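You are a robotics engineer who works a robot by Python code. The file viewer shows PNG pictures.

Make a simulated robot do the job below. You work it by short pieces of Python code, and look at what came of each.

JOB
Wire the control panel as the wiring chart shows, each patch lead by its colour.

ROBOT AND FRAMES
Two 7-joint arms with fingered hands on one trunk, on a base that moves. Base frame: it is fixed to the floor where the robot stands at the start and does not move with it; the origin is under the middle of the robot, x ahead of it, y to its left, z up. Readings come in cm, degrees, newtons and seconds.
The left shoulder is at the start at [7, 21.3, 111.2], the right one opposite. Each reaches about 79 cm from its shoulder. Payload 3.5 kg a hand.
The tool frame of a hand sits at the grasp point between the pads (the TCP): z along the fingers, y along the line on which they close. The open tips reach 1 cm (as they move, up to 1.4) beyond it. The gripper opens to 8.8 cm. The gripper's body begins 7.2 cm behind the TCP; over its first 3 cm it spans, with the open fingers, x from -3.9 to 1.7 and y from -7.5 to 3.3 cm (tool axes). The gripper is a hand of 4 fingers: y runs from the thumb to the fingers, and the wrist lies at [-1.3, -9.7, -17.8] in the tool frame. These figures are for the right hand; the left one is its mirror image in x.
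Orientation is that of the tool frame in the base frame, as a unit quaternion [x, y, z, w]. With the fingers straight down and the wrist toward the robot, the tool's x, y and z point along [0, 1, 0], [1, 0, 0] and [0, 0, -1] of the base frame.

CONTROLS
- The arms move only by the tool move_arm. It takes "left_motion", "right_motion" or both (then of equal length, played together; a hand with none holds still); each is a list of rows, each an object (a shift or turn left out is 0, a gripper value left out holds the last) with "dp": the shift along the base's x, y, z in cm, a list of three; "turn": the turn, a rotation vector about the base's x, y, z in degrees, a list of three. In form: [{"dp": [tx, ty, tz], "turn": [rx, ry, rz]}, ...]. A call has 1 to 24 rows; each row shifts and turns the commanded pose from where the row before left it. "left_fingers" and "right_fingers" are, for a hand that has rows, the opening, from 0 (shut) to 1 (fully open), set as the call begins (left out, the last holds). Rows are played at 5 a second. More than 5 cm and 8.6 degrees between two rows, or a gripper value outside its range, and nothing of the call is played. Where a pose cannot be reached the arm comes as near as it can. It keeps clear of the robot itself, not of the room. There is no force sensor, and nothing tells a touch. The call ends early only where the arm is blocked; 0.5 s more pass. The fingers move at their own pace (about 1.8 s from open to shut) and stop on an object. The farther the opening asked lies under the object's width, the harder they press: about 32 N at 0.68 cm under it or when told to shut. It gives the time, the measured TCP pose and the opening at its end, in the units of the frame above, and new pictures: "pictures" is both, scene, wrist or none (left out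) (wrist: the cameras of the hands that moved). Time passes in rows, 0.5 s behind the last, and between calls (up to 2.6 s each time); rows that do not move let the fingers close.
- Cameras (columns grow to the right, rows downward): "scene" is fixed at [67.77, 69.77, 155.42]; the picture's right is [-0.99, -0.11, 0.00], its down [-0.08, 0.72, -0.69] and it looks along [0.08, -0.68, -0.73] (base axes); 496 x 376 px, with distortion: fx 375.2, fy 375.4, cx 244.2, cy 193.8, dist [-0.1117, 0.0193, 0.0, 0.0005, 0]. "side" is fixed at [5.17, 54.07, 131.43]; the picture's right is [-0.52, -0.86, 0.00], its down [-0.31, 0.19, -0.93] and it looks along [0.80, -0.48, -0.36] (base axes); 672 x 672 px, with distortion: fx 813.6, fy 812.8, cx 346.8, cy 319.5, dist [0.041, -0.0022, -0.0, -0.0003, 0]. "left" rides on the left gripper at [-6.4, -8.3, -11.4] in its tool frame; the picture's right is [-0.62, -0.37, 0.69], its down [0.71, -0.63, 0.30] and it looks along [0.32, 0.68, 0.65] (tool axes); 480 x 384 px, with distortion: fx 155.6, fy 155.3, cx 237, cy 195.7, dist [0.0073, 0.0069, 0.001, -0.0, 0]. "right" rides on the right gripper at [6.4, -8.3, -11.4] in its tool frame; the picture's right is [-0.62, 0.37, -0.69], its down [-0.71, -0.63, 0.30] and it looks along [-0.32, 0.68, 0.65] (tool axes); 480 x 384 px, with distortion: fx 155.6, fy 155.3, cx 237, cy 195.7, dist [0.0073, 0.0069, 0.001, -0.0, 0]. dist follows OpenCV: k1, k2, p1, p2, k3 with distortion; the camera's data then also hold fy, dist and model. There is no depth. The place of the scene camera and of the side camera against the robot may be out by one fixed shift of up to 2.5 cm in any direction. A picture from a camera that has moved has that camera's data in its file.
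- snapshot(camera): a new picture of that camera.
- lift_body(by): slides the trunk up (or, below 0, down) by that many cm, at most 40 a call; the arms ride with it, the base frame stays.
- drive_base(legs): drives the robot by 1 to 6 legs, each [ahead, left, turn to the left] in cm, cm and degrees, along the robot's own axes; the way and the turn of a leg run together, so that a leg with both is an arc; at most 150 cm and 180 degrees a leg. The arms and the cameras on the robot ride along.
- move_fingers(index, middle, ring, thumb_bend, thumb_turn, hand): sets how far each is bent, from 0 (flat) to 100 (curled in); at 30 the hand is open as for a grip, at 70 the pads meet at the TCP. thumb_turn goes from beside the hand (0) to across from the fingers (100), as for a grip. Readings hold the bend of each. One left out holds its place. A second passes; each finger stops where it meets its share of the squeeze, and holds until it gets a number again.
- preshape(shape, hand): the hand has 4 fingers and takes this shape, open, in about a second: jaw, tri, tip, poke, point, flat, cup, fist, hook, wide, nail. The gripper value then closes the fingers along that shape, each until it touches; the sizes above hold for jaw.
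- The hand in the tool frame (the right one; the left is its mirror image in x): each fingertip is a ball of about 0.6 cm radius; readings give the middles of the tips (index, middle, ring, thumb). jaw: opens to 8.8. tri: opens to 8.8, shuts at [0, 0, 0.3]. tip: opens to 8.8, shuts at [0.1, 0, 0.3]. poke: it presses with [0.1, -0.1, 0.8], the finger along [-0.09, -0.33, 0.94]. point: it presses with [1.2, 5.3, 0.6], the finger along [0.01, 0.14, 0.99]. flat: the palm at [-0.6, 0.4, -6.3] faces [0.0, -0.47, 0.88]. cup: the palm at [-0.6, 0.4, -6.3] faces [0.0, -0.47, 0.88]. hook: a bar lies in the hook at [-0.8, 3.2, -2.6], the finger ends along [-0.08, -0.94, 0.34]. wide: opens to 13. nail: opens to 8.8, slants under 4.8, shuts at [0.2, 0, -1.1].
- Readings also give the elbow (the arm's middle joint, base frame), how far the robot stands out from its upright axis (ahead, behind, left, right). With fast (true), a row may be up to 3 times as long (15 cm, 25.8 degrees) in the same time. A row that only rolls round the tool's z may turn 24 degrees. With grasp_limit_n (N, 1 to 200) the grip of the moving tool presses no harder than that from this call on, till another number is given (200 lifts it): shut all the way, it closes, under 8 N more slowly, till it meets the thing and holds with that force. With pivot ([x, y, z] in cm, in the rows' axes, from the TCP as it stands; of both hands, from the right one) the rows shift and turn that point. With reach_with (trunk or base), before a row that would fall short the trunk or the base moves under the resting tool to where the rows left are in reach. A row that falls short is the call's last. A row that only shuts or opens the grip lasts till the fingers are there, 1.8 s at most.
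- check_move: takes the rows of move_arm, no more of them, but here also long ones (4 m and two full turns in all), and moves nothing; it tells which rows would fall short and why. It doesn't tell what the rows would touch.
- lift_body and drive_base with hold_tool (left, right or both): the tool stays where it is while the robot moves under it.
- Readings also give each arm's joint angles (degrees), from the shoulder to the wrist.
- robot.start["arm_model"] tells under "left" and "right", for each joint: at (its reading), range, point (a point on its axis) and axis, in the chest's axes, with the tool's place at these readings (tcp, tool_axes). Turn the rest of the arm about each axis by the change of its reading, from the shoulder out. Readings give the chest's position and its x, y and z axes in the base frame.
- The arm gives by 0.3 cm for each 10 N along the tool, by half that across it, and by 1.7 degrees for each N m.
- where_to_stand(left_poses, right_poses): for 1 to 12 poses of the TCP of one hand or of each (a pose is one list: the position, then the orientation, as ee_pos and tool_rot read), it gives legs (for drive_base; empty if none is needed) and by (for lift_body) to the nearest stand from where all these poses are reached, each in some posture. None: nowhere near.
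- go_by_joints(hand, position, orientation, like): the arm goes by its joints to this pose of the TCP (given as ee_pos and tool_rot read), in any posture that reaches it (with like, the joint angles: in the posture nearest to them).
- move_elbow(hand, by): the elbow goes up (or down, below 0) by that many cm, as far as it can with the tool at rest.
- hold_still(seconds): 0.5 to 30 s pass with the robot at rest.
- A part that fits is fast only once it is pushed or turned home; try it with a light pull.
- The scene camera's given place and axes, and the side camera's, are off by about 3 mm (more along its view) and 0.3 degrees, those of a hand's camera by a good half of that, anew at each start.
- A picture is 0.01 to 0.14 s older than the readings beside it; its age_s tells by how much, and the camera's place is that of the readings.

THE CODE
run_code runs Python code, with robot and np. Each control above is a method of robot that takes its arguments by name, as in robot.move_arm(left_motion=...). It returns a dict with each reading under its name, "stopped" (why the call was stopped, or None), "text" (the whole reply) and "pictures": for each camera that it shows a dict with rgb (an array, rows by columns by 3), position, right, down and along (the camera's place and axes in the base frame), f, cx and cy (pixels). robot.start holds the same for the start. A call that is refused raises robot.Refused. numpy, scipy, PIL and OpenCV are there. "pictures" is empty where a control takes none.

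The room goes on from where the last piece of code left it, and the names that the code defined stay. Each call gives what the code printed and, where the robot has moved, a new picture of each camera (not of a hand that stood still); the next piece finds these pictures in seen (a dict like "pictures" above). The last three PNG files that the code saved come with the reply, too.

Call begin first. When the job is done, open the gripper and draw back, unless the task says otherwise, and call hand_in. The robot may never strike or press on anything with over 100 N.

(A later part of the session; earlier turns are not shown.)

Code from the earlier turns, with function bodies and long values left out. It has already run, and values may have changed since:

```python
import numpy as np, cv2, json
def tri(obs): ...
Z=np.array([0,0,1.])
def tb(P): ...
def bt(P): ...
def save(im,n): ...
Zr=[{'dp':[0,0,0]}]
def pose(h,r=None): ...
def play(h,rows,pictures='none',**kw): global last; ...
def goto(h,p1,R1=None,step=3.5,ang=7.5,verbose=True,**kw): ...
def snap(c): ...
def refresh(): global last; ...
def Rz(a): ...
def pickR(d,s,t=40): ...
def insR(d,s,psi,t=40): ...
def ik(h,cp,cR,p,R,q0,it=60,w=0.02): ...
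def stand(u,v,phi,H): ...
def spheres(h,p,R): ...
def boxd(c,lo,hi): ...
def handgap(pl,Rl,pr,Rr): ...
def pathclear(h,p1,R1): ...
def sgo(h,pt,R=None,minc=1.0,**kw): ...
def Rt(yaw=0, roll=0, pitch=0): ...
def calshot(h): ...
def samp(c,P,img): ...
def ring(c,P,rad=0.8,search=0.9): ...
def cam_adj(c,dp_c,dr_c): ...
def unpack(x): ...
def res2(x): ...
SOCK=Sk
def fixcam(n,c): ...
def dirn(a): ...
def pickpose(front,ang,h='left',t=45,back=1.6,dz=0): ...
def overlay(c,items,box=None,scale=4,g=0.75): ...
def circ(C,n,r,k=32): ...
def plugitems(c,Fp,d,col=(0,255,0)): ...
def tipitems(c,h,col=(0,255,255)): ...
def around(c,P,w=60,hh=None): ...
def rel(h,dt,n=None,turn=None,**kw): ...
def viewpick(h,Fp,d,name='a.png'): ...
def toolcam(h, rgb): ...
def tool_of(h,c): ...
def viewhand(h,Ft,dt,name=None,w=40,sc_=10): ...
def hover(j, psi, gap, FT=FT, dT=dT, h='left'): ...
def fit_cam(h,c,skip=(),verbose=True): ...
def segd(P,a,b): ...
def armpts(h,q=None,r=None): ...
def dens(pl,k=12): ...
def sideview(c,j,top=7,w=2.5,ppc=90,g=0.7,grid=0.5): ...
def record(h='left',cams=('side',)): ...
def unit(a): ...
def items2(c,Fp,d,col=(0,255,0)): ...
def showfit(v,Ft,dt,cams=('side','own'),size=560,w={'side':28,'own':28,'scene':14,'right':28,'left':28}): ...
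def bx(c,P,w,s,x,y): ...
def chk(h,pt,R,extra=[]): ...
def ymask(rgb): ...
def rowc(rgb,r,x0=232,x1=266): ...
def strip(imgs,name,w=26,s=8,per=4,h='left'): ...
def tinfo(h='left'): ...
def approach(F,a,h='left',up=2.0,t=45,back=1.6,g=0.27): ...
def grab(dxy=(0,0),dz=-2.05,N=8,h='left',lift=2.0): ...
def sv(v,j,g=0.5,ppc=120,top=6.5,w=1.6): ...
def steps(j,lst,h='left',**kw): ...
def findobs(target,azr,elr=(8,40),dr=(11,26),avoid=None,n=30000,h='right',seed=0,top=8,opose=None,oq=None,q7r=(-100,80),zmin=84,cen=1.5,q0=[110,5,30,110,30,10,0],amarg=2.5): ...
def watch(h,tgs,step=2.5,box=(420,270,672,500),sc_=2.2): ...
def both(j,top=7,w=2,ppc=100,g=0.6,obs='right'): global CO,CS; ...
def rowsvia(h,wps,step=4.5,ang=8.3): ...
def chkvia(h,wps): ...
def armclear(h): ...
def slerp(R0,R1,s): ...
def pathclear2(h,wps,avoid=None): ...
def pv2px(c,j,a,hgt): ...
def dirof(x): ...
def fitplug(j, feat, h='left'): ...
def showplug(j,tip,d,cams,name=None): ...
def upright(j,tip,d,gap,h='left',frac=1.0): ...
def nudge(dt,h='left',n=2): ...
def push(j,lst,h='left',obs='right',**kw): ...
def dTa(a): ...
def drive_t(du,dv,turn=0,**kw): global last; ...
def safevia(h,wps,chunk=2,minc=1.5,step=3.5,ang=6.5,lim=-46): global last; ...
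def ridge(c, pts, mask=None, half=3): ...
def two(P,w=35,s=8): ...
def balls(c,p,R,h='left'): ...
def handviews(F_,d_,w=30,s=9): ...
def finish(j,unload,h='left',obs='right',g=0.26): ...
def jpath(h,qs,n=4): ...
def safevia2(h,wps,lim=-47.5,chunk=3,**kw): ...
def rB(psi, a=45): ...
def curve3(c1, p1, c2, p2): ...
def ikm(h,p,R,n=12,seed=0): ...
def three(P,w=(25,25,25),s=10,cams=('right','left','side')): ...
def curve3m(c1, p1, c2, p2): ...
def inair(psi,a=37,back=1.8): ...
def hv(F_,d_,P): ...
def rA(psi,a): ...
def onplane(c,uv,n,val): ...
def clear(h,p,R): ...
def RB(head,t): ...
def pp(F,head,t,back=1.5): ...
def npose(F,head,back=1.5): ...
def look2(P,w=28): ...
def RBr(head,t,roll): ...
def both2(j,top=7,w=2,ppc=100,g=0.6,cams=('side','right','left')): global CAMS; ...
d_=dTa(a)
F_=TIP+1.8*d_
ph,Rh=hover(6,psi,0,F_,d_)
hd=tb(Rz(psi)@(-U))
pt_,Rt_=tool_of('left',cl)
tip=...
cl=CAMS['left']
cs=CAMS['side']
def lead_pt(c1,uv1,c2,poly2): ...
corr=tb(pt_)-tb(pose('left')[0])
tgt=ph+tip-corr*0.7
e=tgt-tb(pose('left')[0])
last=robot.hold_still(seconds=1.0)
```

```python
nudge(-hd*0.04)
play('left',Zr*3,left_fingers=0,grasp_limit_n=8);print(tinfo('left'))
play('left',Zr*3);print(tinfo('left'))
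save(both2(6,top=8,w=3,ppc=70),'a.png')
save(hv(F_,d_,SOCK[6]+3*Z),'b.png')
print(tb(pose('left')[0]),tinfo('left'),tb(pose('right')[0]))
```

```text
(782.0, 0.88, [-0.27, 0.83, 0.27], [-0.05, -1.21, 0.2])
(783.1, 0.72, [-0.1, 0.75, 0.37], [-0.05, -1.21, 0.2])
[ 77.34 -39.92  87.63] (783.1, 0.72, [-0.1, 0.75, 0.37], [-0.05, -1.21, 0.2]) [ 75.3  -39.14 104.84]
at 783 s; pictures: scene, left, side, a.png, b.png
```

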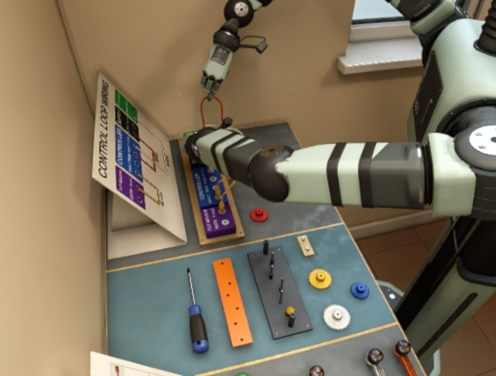

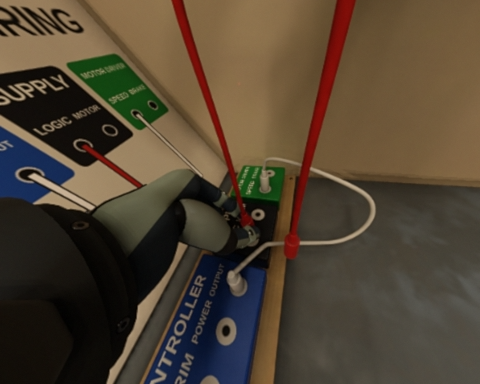

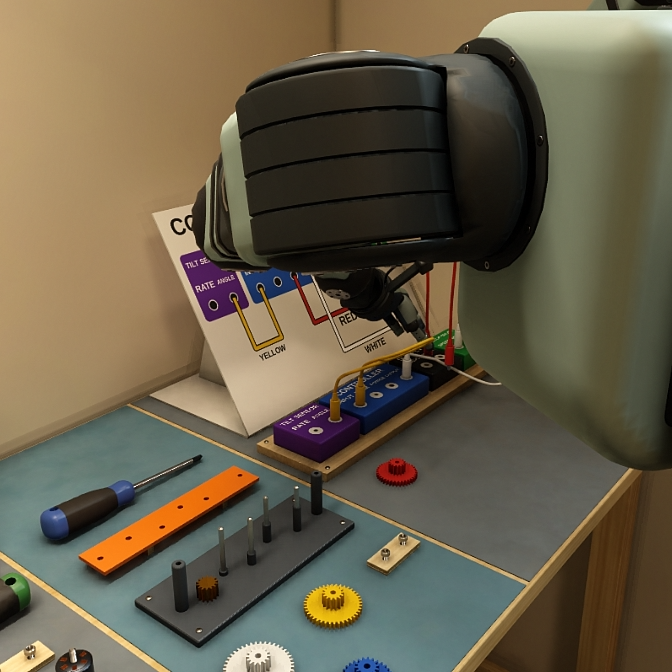

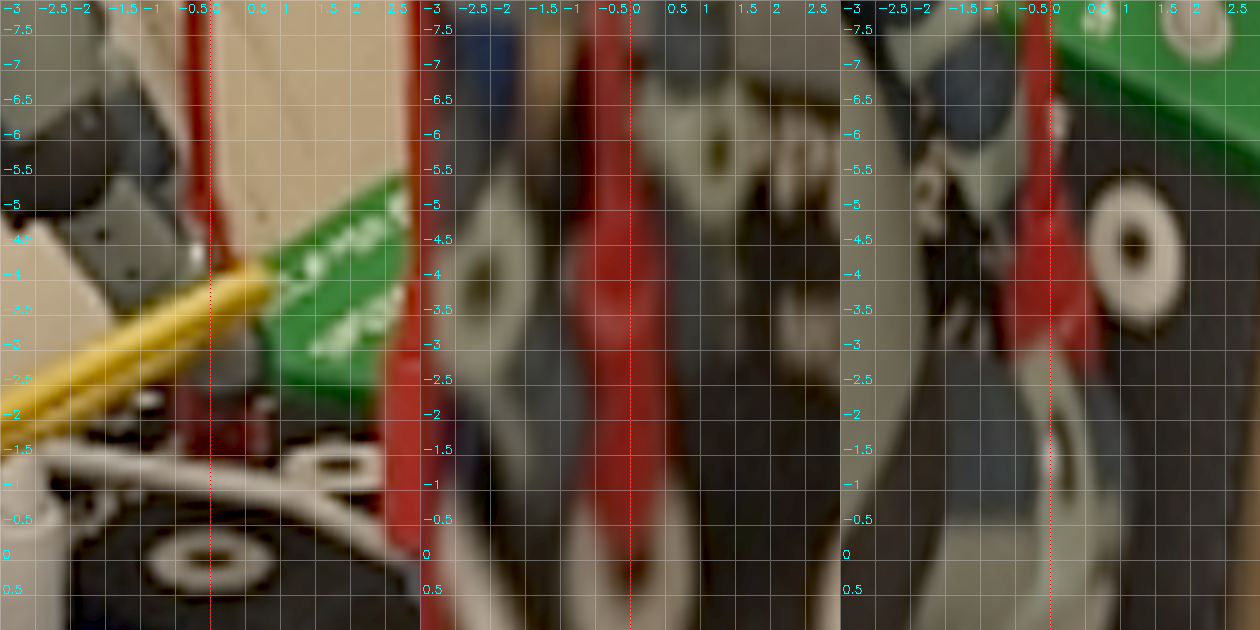

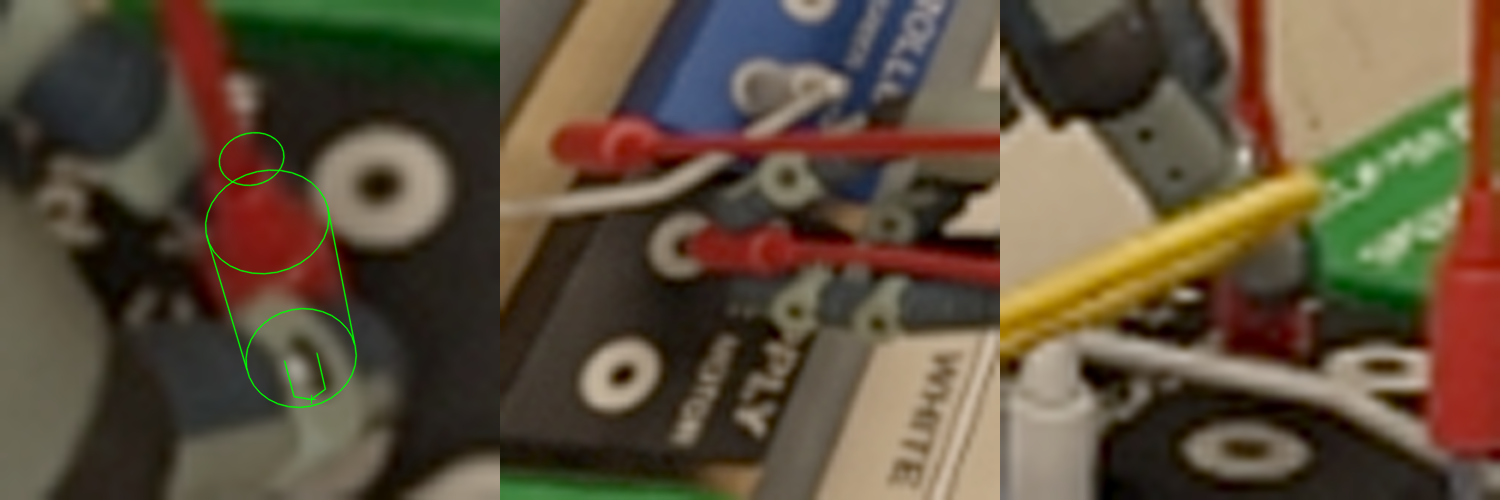

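```python
nudge([-0.6,0,-0.5],'right')
print(tinfo('left'),tinfo('right'))
save(both2(6,top=6.5,w=1.7,ppc=130,g=0.45),'a.png')
```

```text
(783.9, 0.91, [0.01, 0.81, 0.34], [-0.13, -1.22, 0.16]) (783.9, 0.0, [0.15, 0.53, 0.35], [0.03, -0.6, 0.44])
at 785 s; pictures: scene, right, side, a.png
```

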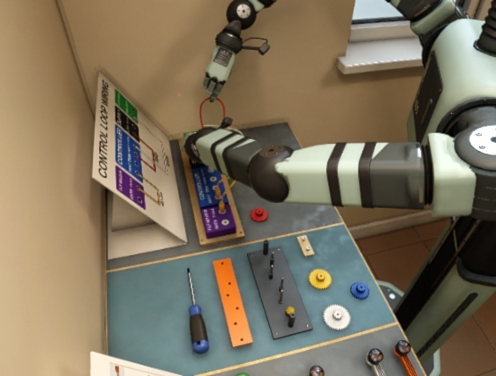

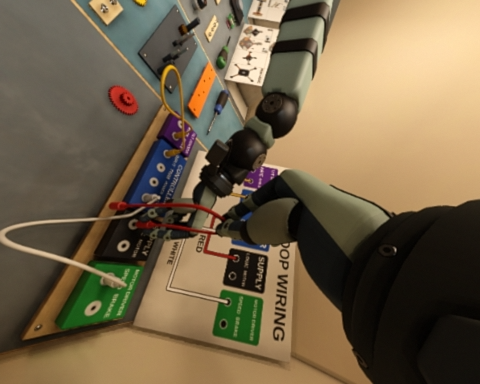

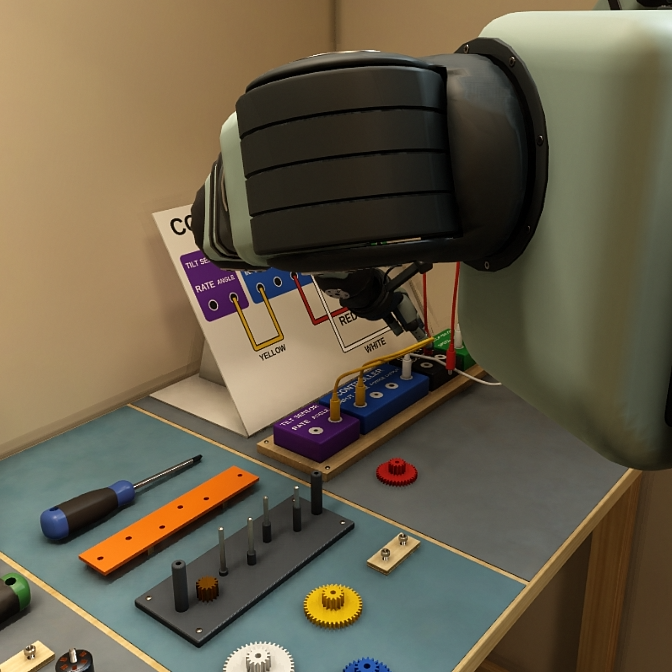

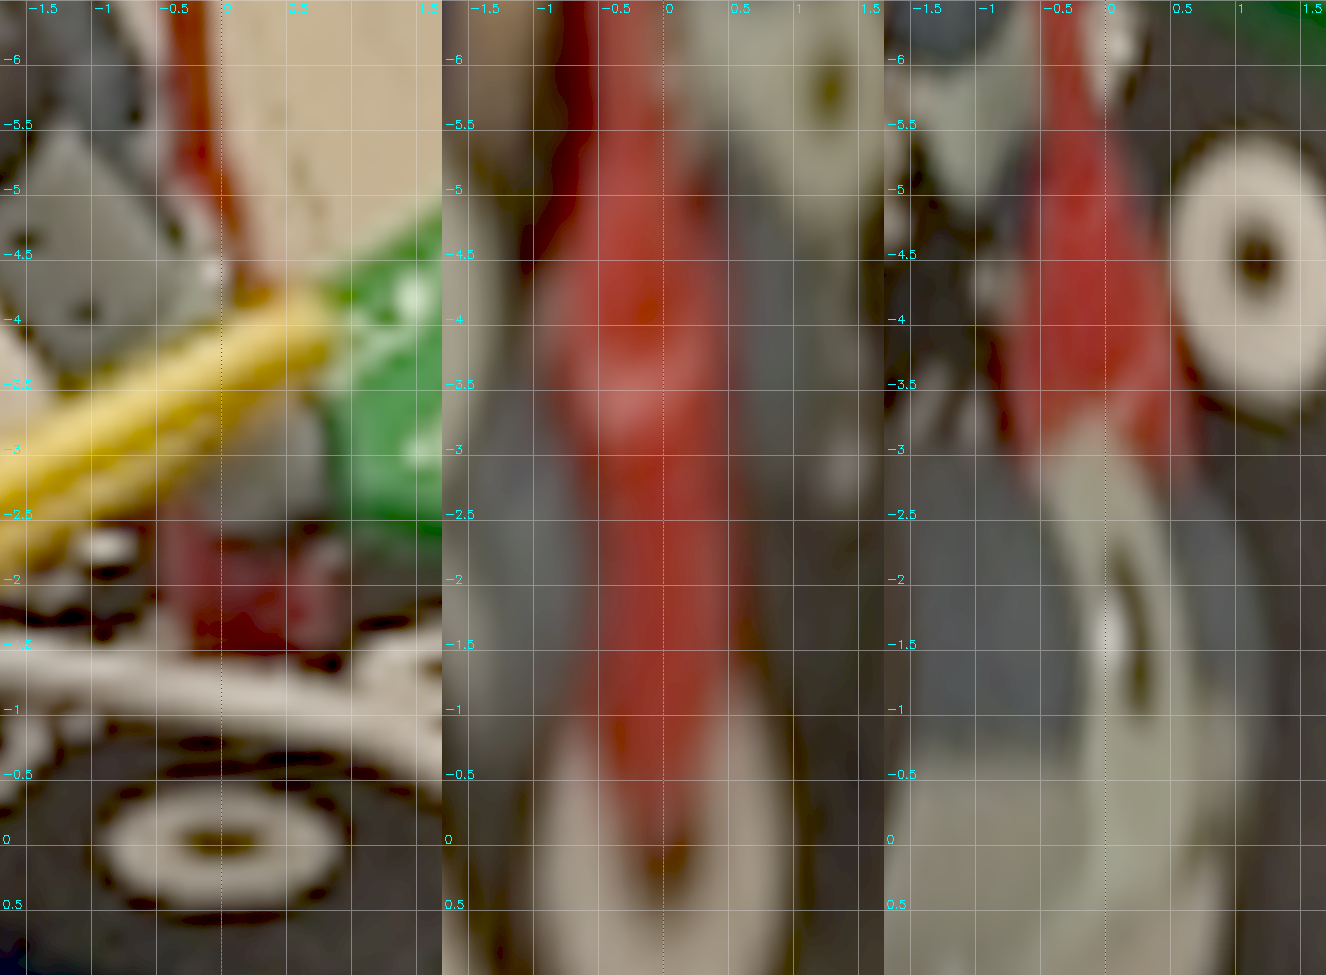

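```python
S_,R_,L_=CAMS['side'],CAMS['right'],CAMS['left']
tip,d=fitplug(6,[(S_,0.95,0.22,1.72,1),(S_,4.5,-0.17,5.2,0.5),(R_,3.55,-0.22,4.2,0.1),(R_,0.95,-0.06,1.4,0.1),(L_,3.55,-0.08,4.3,0.05),(L_,4.5,-0.2,5.3,0.05)])
upright(6,tip,d,0.35)
print(tinfo('left'),tinfo('right'))
save(both2(6,top=6.5,w=1.7,ppc=130,g=0.45),'a.png')
```

```text
tip [-0.35 -0.06  0.84] tilt deg [-5.12 -4.45] res [-0.   -0.   -0.03  0.01  0.    0.02  0.   -0.01  0.01 -0.01  0.02 -0.02]
(786.5, 0.72, [-0.18, 0.78, 0.45], [0.02, -1.23, 0.21]) (786.5, 0.0, [0.15, 0.53, 0.35], [0.03, -0.6, 0.44])
at 787 s; pictures: scene, left, side, a.png
```

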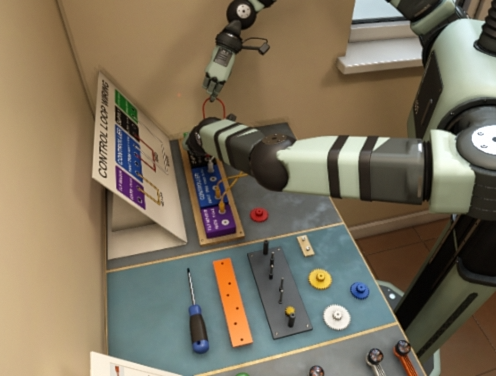

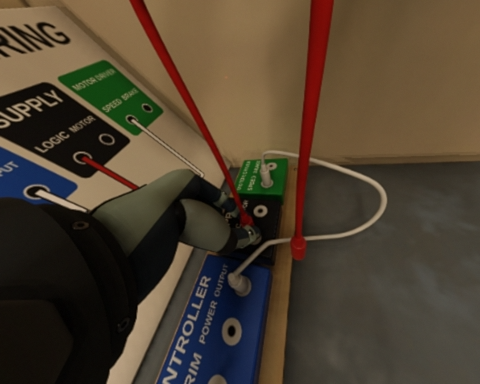

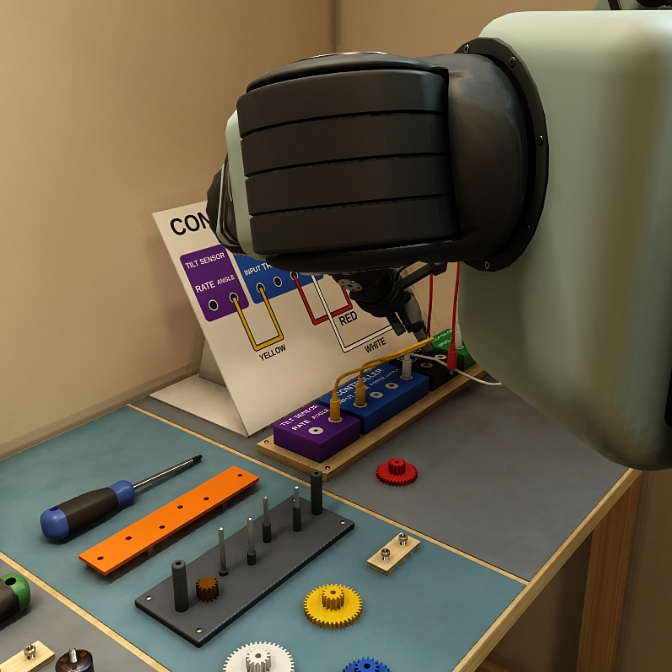

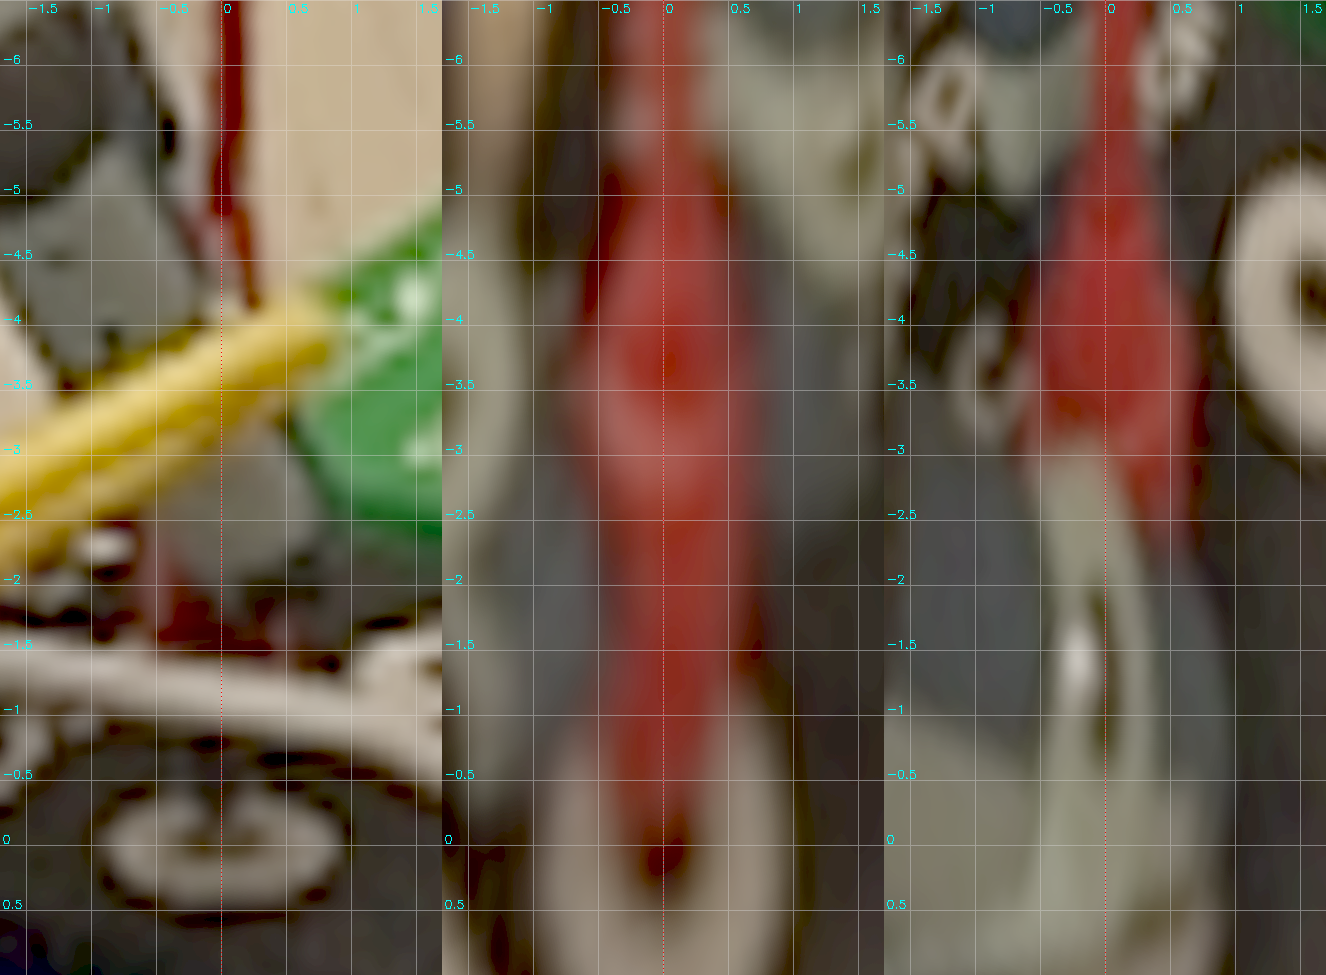

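```python
def push2(j,lst,rfrac=1.0,cams=('side','right'),**kw):
    global last
    ims=[]
    for dz in lst:
        dt=np.array([0,0,dz] if np.isscalar(dz) else dz,float)
        if 'grasp_limit_n' in kw or rfrac==0:
            if rfrac: play('right',[{'dp':bt([0,0,dt[2]*rfrac]).tolist()}])
            play('left',[{'dp':(bt(dt)/2).tolist()}]*2+Zr,**kw)
        else:
            last=robot.move_arm(left_motion=[{'dp':(bt(dt)/2).tolist()}]*2+Zr,right_motion=[{'dp':(bt([0,0,dt[2]*rfrac])/2).tolist()}]*2+Zr,pictures='none',**kw)
        ims.append(both2(j,top=5.5,w=1.1,ppc=110,g=0.5,cams=cams))
        print(dz,tb(pose('left')[0]),tinfo('left'),last['right_finger_gap'])
    save(np.hstack(ims),'a.png')
print(len(Zr),Zr)
push2(6,[-0.3,-0.3])
```

```text
1 [{'dp': [0, 0, 0]}]
-0.3 [ 77.51 -40.27  86.93] (788.2, 0.74, [-0.06, 0.78, 0.33], [0.02, -1.23, 0.21]) 0.0
-0.3 [ 77.3  -40.14  86.74] (789.8, 0.75, [-0.06, 0.78, 0.33], [-0.07, -1.18, 0.19]) 0.0
at 790 s; pictures: scene, right, left, side, a.png
```

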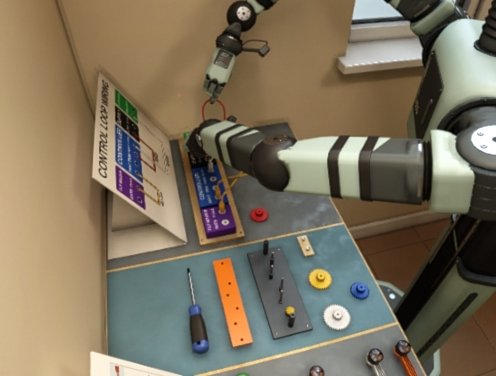

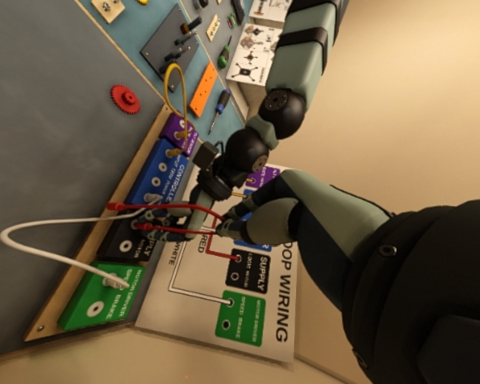

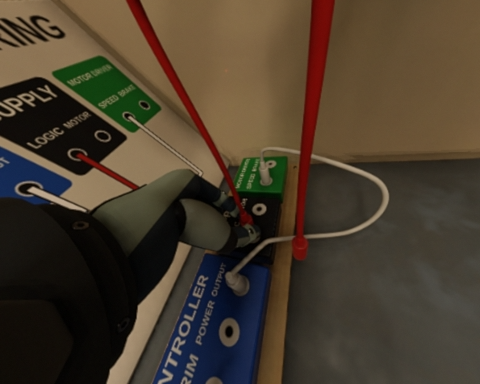

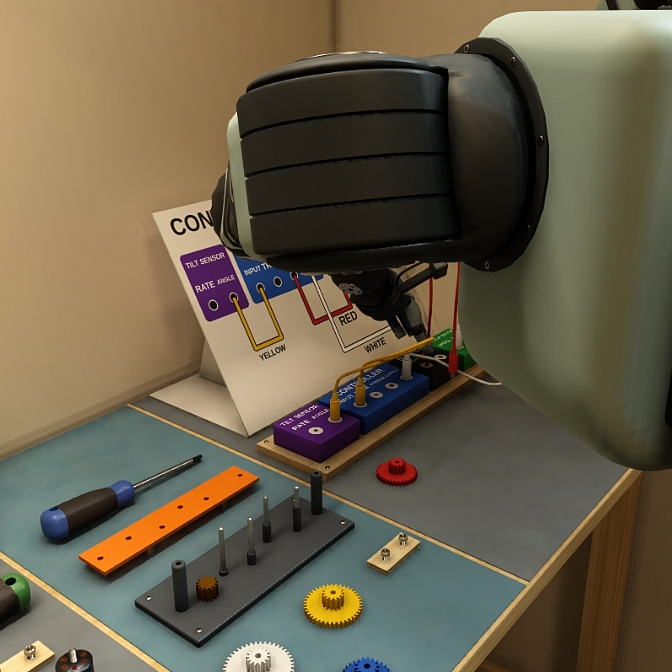

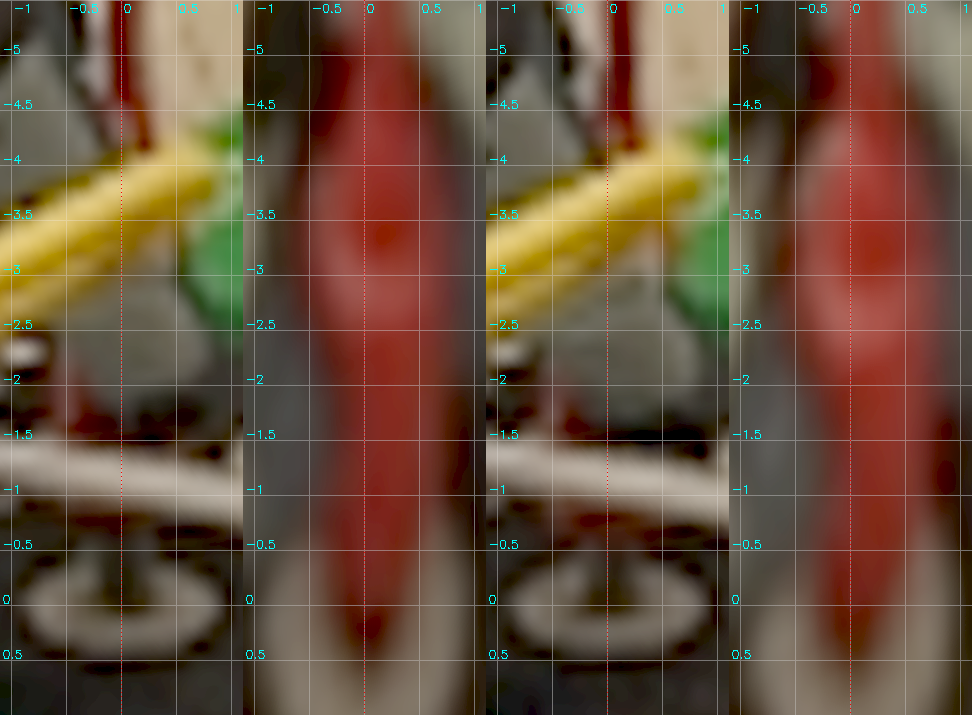

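```python
push2(6,[[0.02,0.1,-0.3],[0.02,0.1,-0.3]])
```

```text
[0.02, 0.1, -0.3] [ 77.42 -40.14  86.5 ] (790.9, 0.81, [-0.21, 0.73, 0.29], [-0.14, -1.11, 0.28]) 0.0
[0.02, 0.1, -0.3] [ 77.44 -40.15  86.35] (791.7, 0.86, [-0.21, 0.73, 0.29], [-0.14, -1.11, 0.28]) 0.0
at 792 s; pictures: scene, right, left, side, a.png
```

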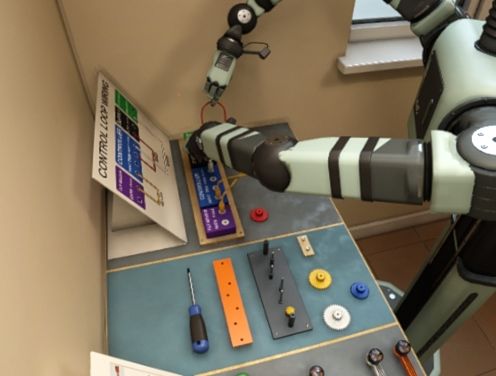

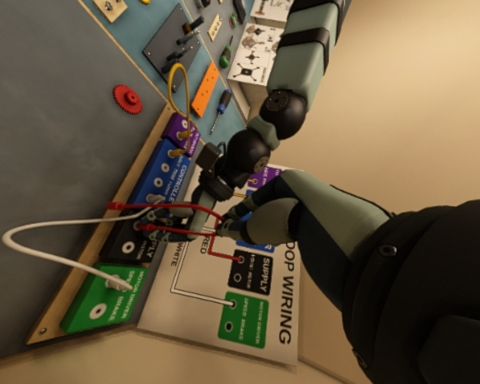

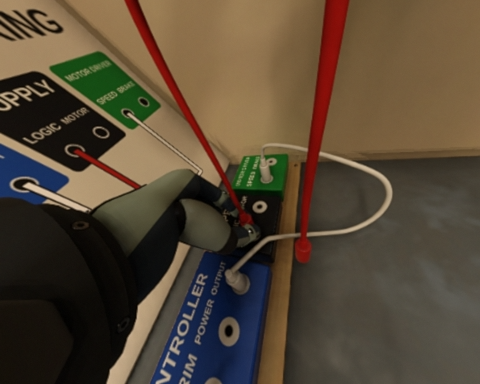

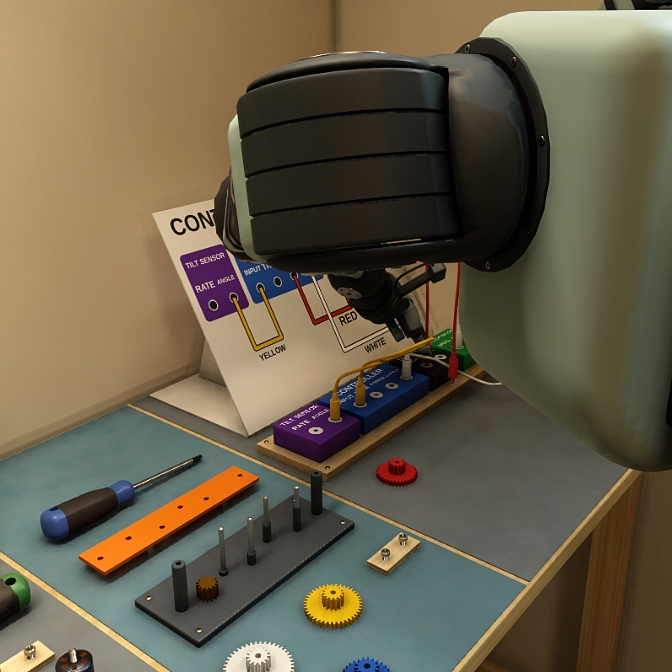

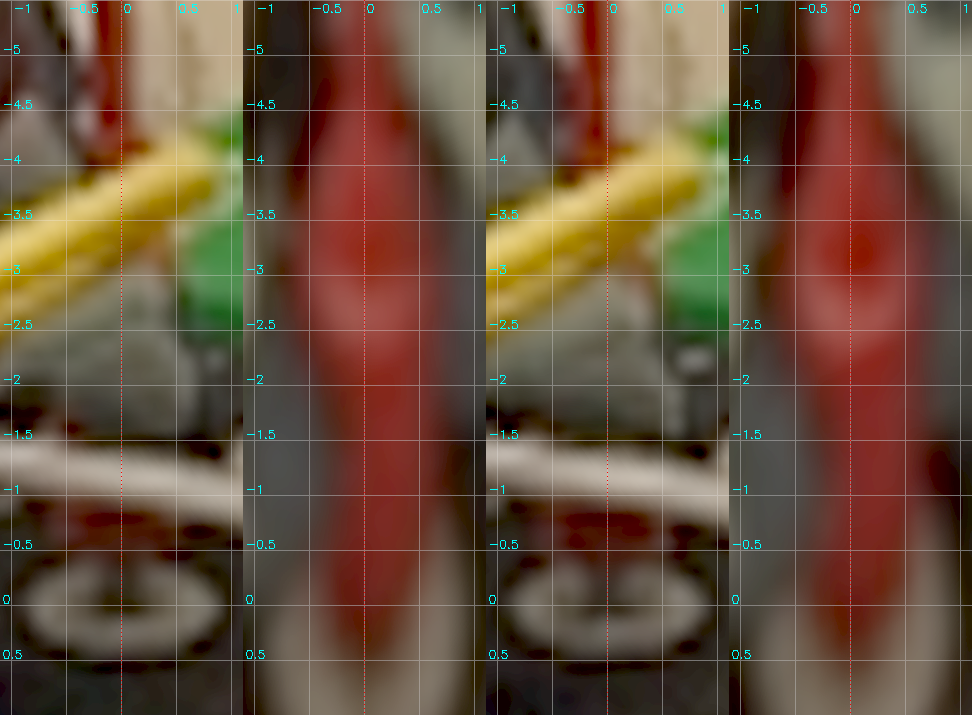

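```python
push2(6,[[-0.05,0.04,-0.3],[-0.02,0.08,-0.3]],rfrac=0.5,grasp_limit_n=16,left_fingers=0)
```

```text
[-0.05, 0.04, -0.3] [ 77.47 -40.11  86.15] (793.9, 0.66, [-0.24, 0.89, 0.36], [-0.21, -0.89, 0.12]) 0.0
[-0.02, 0.08, -0.3] [ 77.48 -40.    86.13] (795.7, 0.66, [-0.24, 0.89, 0.36], [-0.21, -0.89, 0.12]) 0.0
at 796 s; pictures: scene, side, a.png
```

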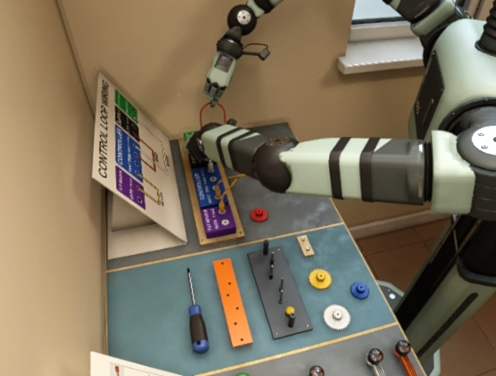

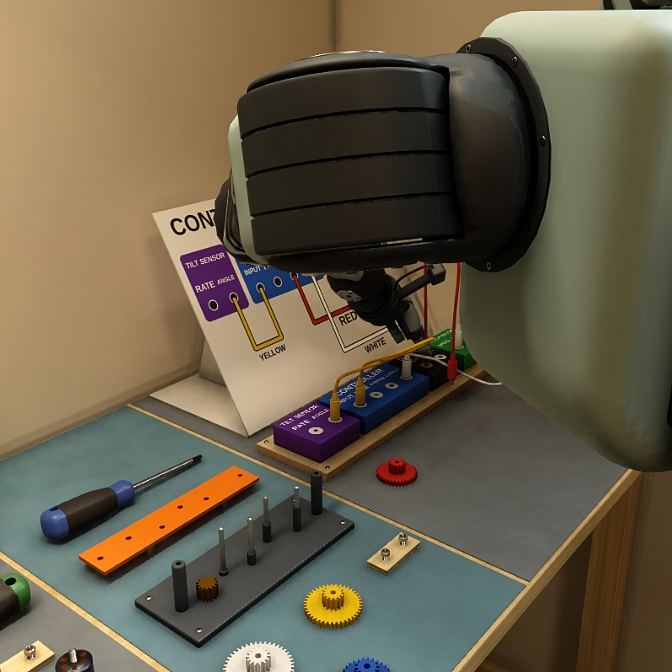

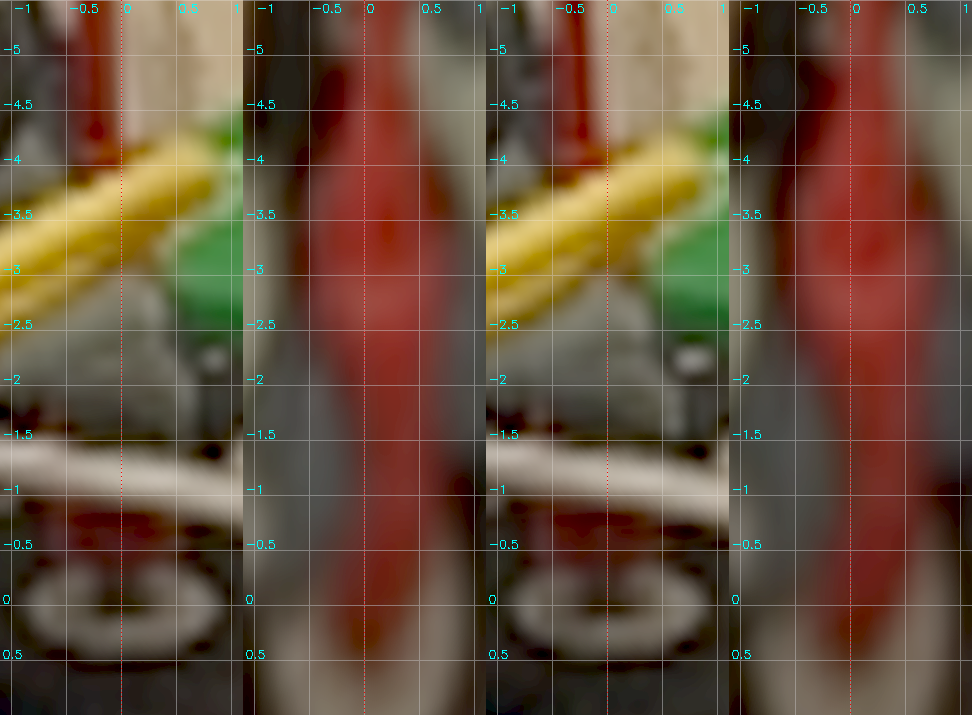

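```python
push2(6,[[-0.3,0.12,-0.05],[-0.05,0.08,-0.25]],rfrac=0,grasp_limit_n=18,left_fingers=0)
```

```text
[-0.3, 0.12, -0.05] [ 77.22 -40.04  86.01] (796.3, 0.68, [-0.11, 0.7, 0.32], [-0.08, -0.89, 0.13]) 0.0
[-0.05, 0.08, -0.25] [ 77.32 -39.92  85.76] (797.6, 0.7, [-0.11, 0.7, 0.32], [-0.08, -0.89, 0.13]) 0.0
at 798 s; pictures: scene, left, side, a.png
```

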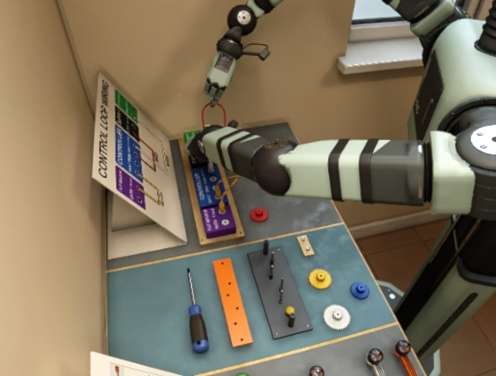

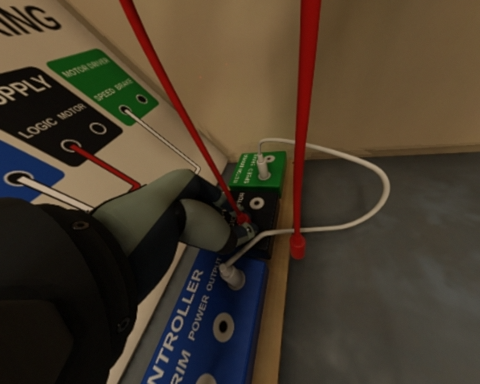

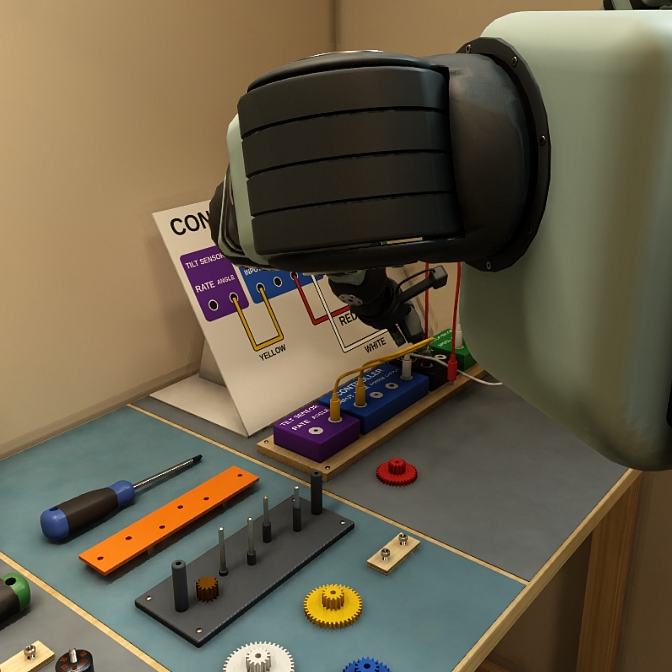

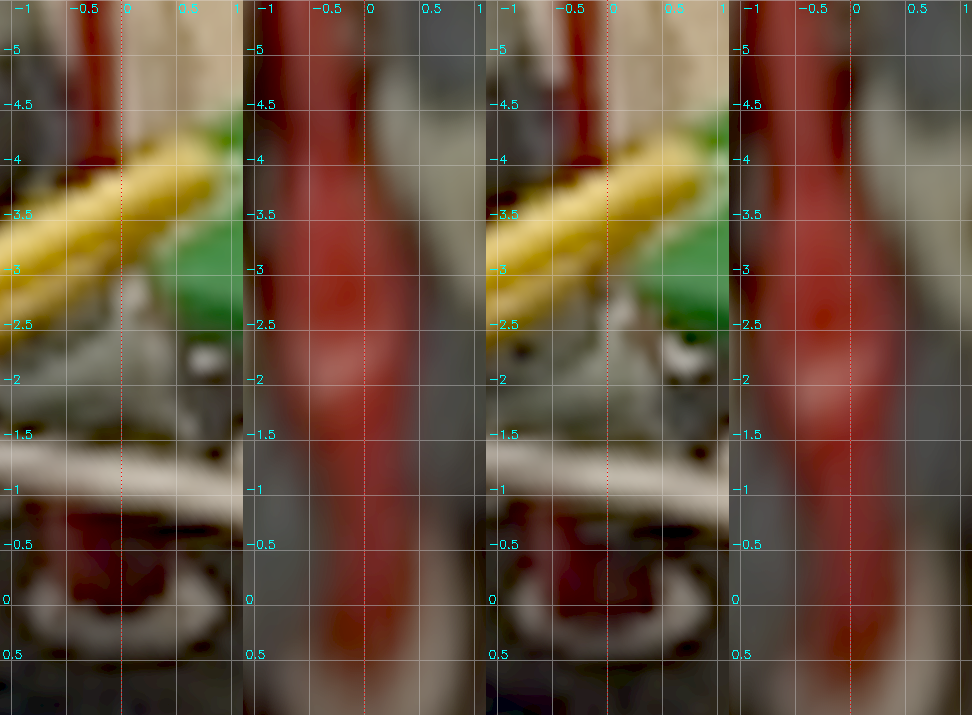

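```python
push2(6,[[-0.06,-0.2,-0.1],[0.0,-0.0,-0.22]],rfrac=0,grasp_limit_n=18,left_fingers=0)
```

```text
[-0.06, -0.2, -0.1] [ 77.11 -40.04  85.73] (798.6, 0.68, [-0.11, 0.7, 0.32], [-0.08, -0.89, 0.13]) 0.0
[0.0, -0.0, -0.22] [ 77.11 -40.09  85.68] (799.3, 0.69, [-0.11, 0.7, 0.32], [-0.08, -0.89, 0.13]) 0.0
at 799 s; pictures: scene, side, a.png
```

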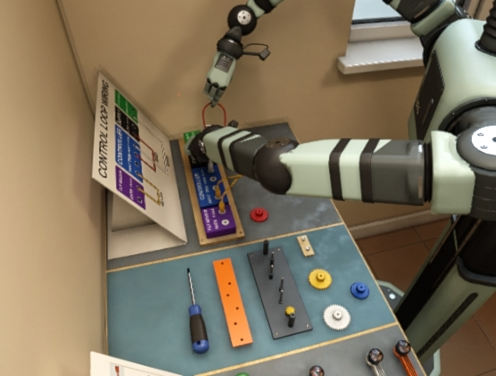

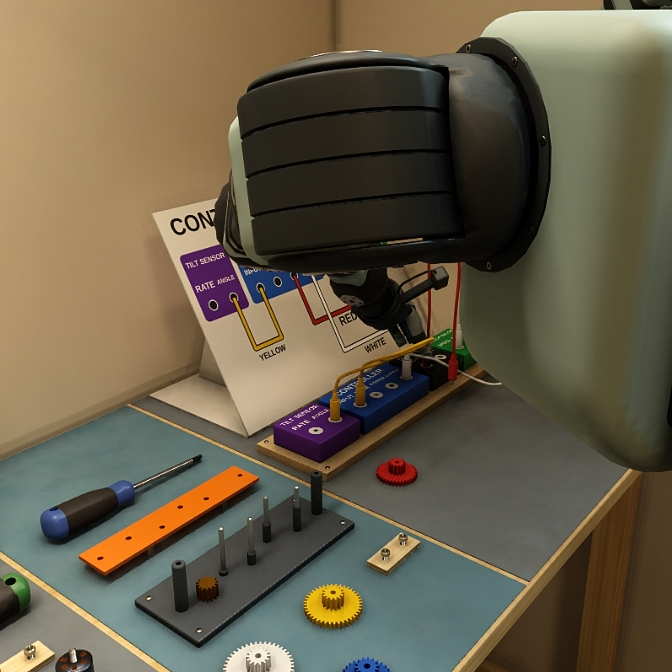

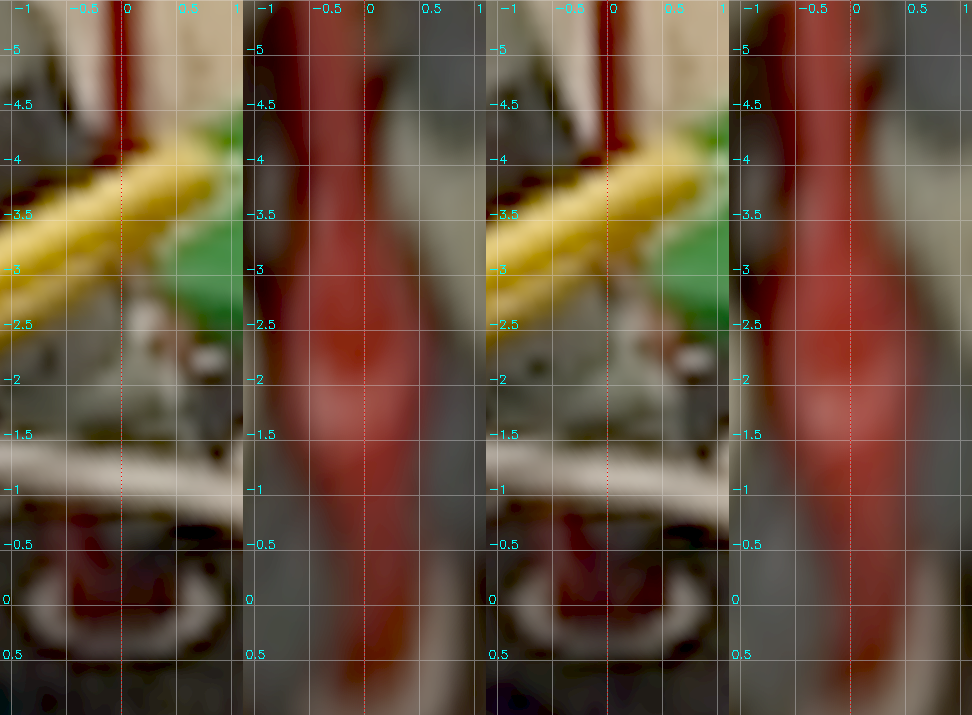

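```python
push2(6,[[0.04,0.0,-0.15],[0.02,0.02,-0.2]],rfrac=0,grasp_limit_n=22,left_fingers=0,cams=('side','right','left'))
```

```text
[0.04, 0.0, -0.15] [ 76.64 -40.1   85.02] (800.4, 0.43, [-0.22, 0.18, 0.1], [-0.12, -0.28, 0.03]) 0.0
[0.02, 0.02, -0.2] [ 76.7  -40.09  84.98] (801.5, 0.13, [-0.18, 0.22, 0.32], [-0.12, -0.28, 0.03]) 0.0
at 802 s; pictures: scene, left, side, a.png
```

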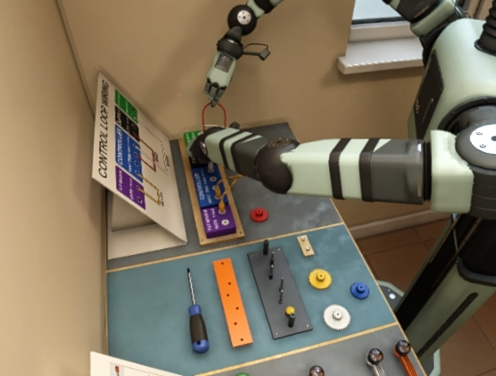

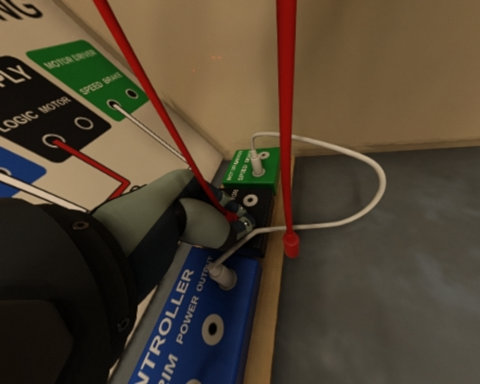

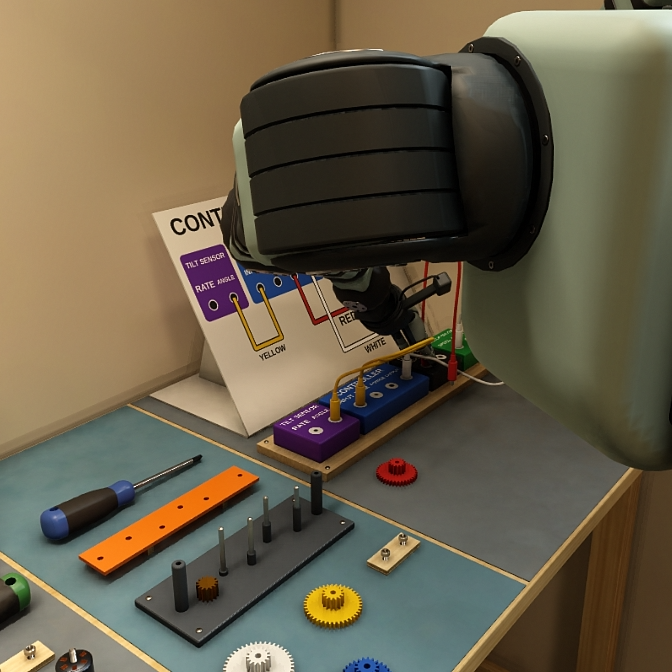

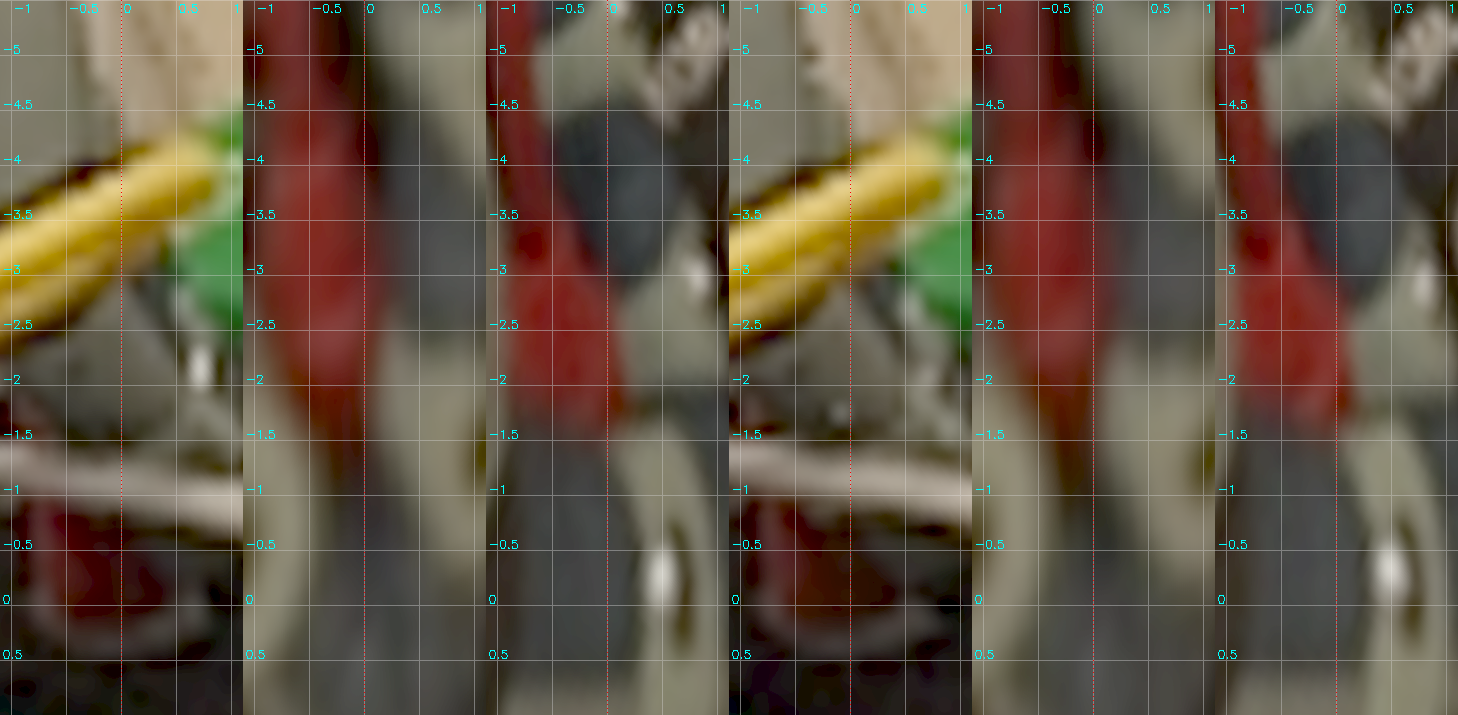

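```python
play('left',Zr*4,left_fingers=0.28,grasp_limit_n=10)
print(tb(pose('left')[0]),tinfo('left'))
im1=both2(6,top=5.5,w=1.5,ppc=100,g=0.5)
save(im1,'a.png')
```

```text
[ 77.13 -39.81  84.76] (804.0, 2.29, [-0.1, 1.14, 0.15], [-0.19, -0.87, 0.0])
at 805 s; pictures: scene, left, side, a.png
```

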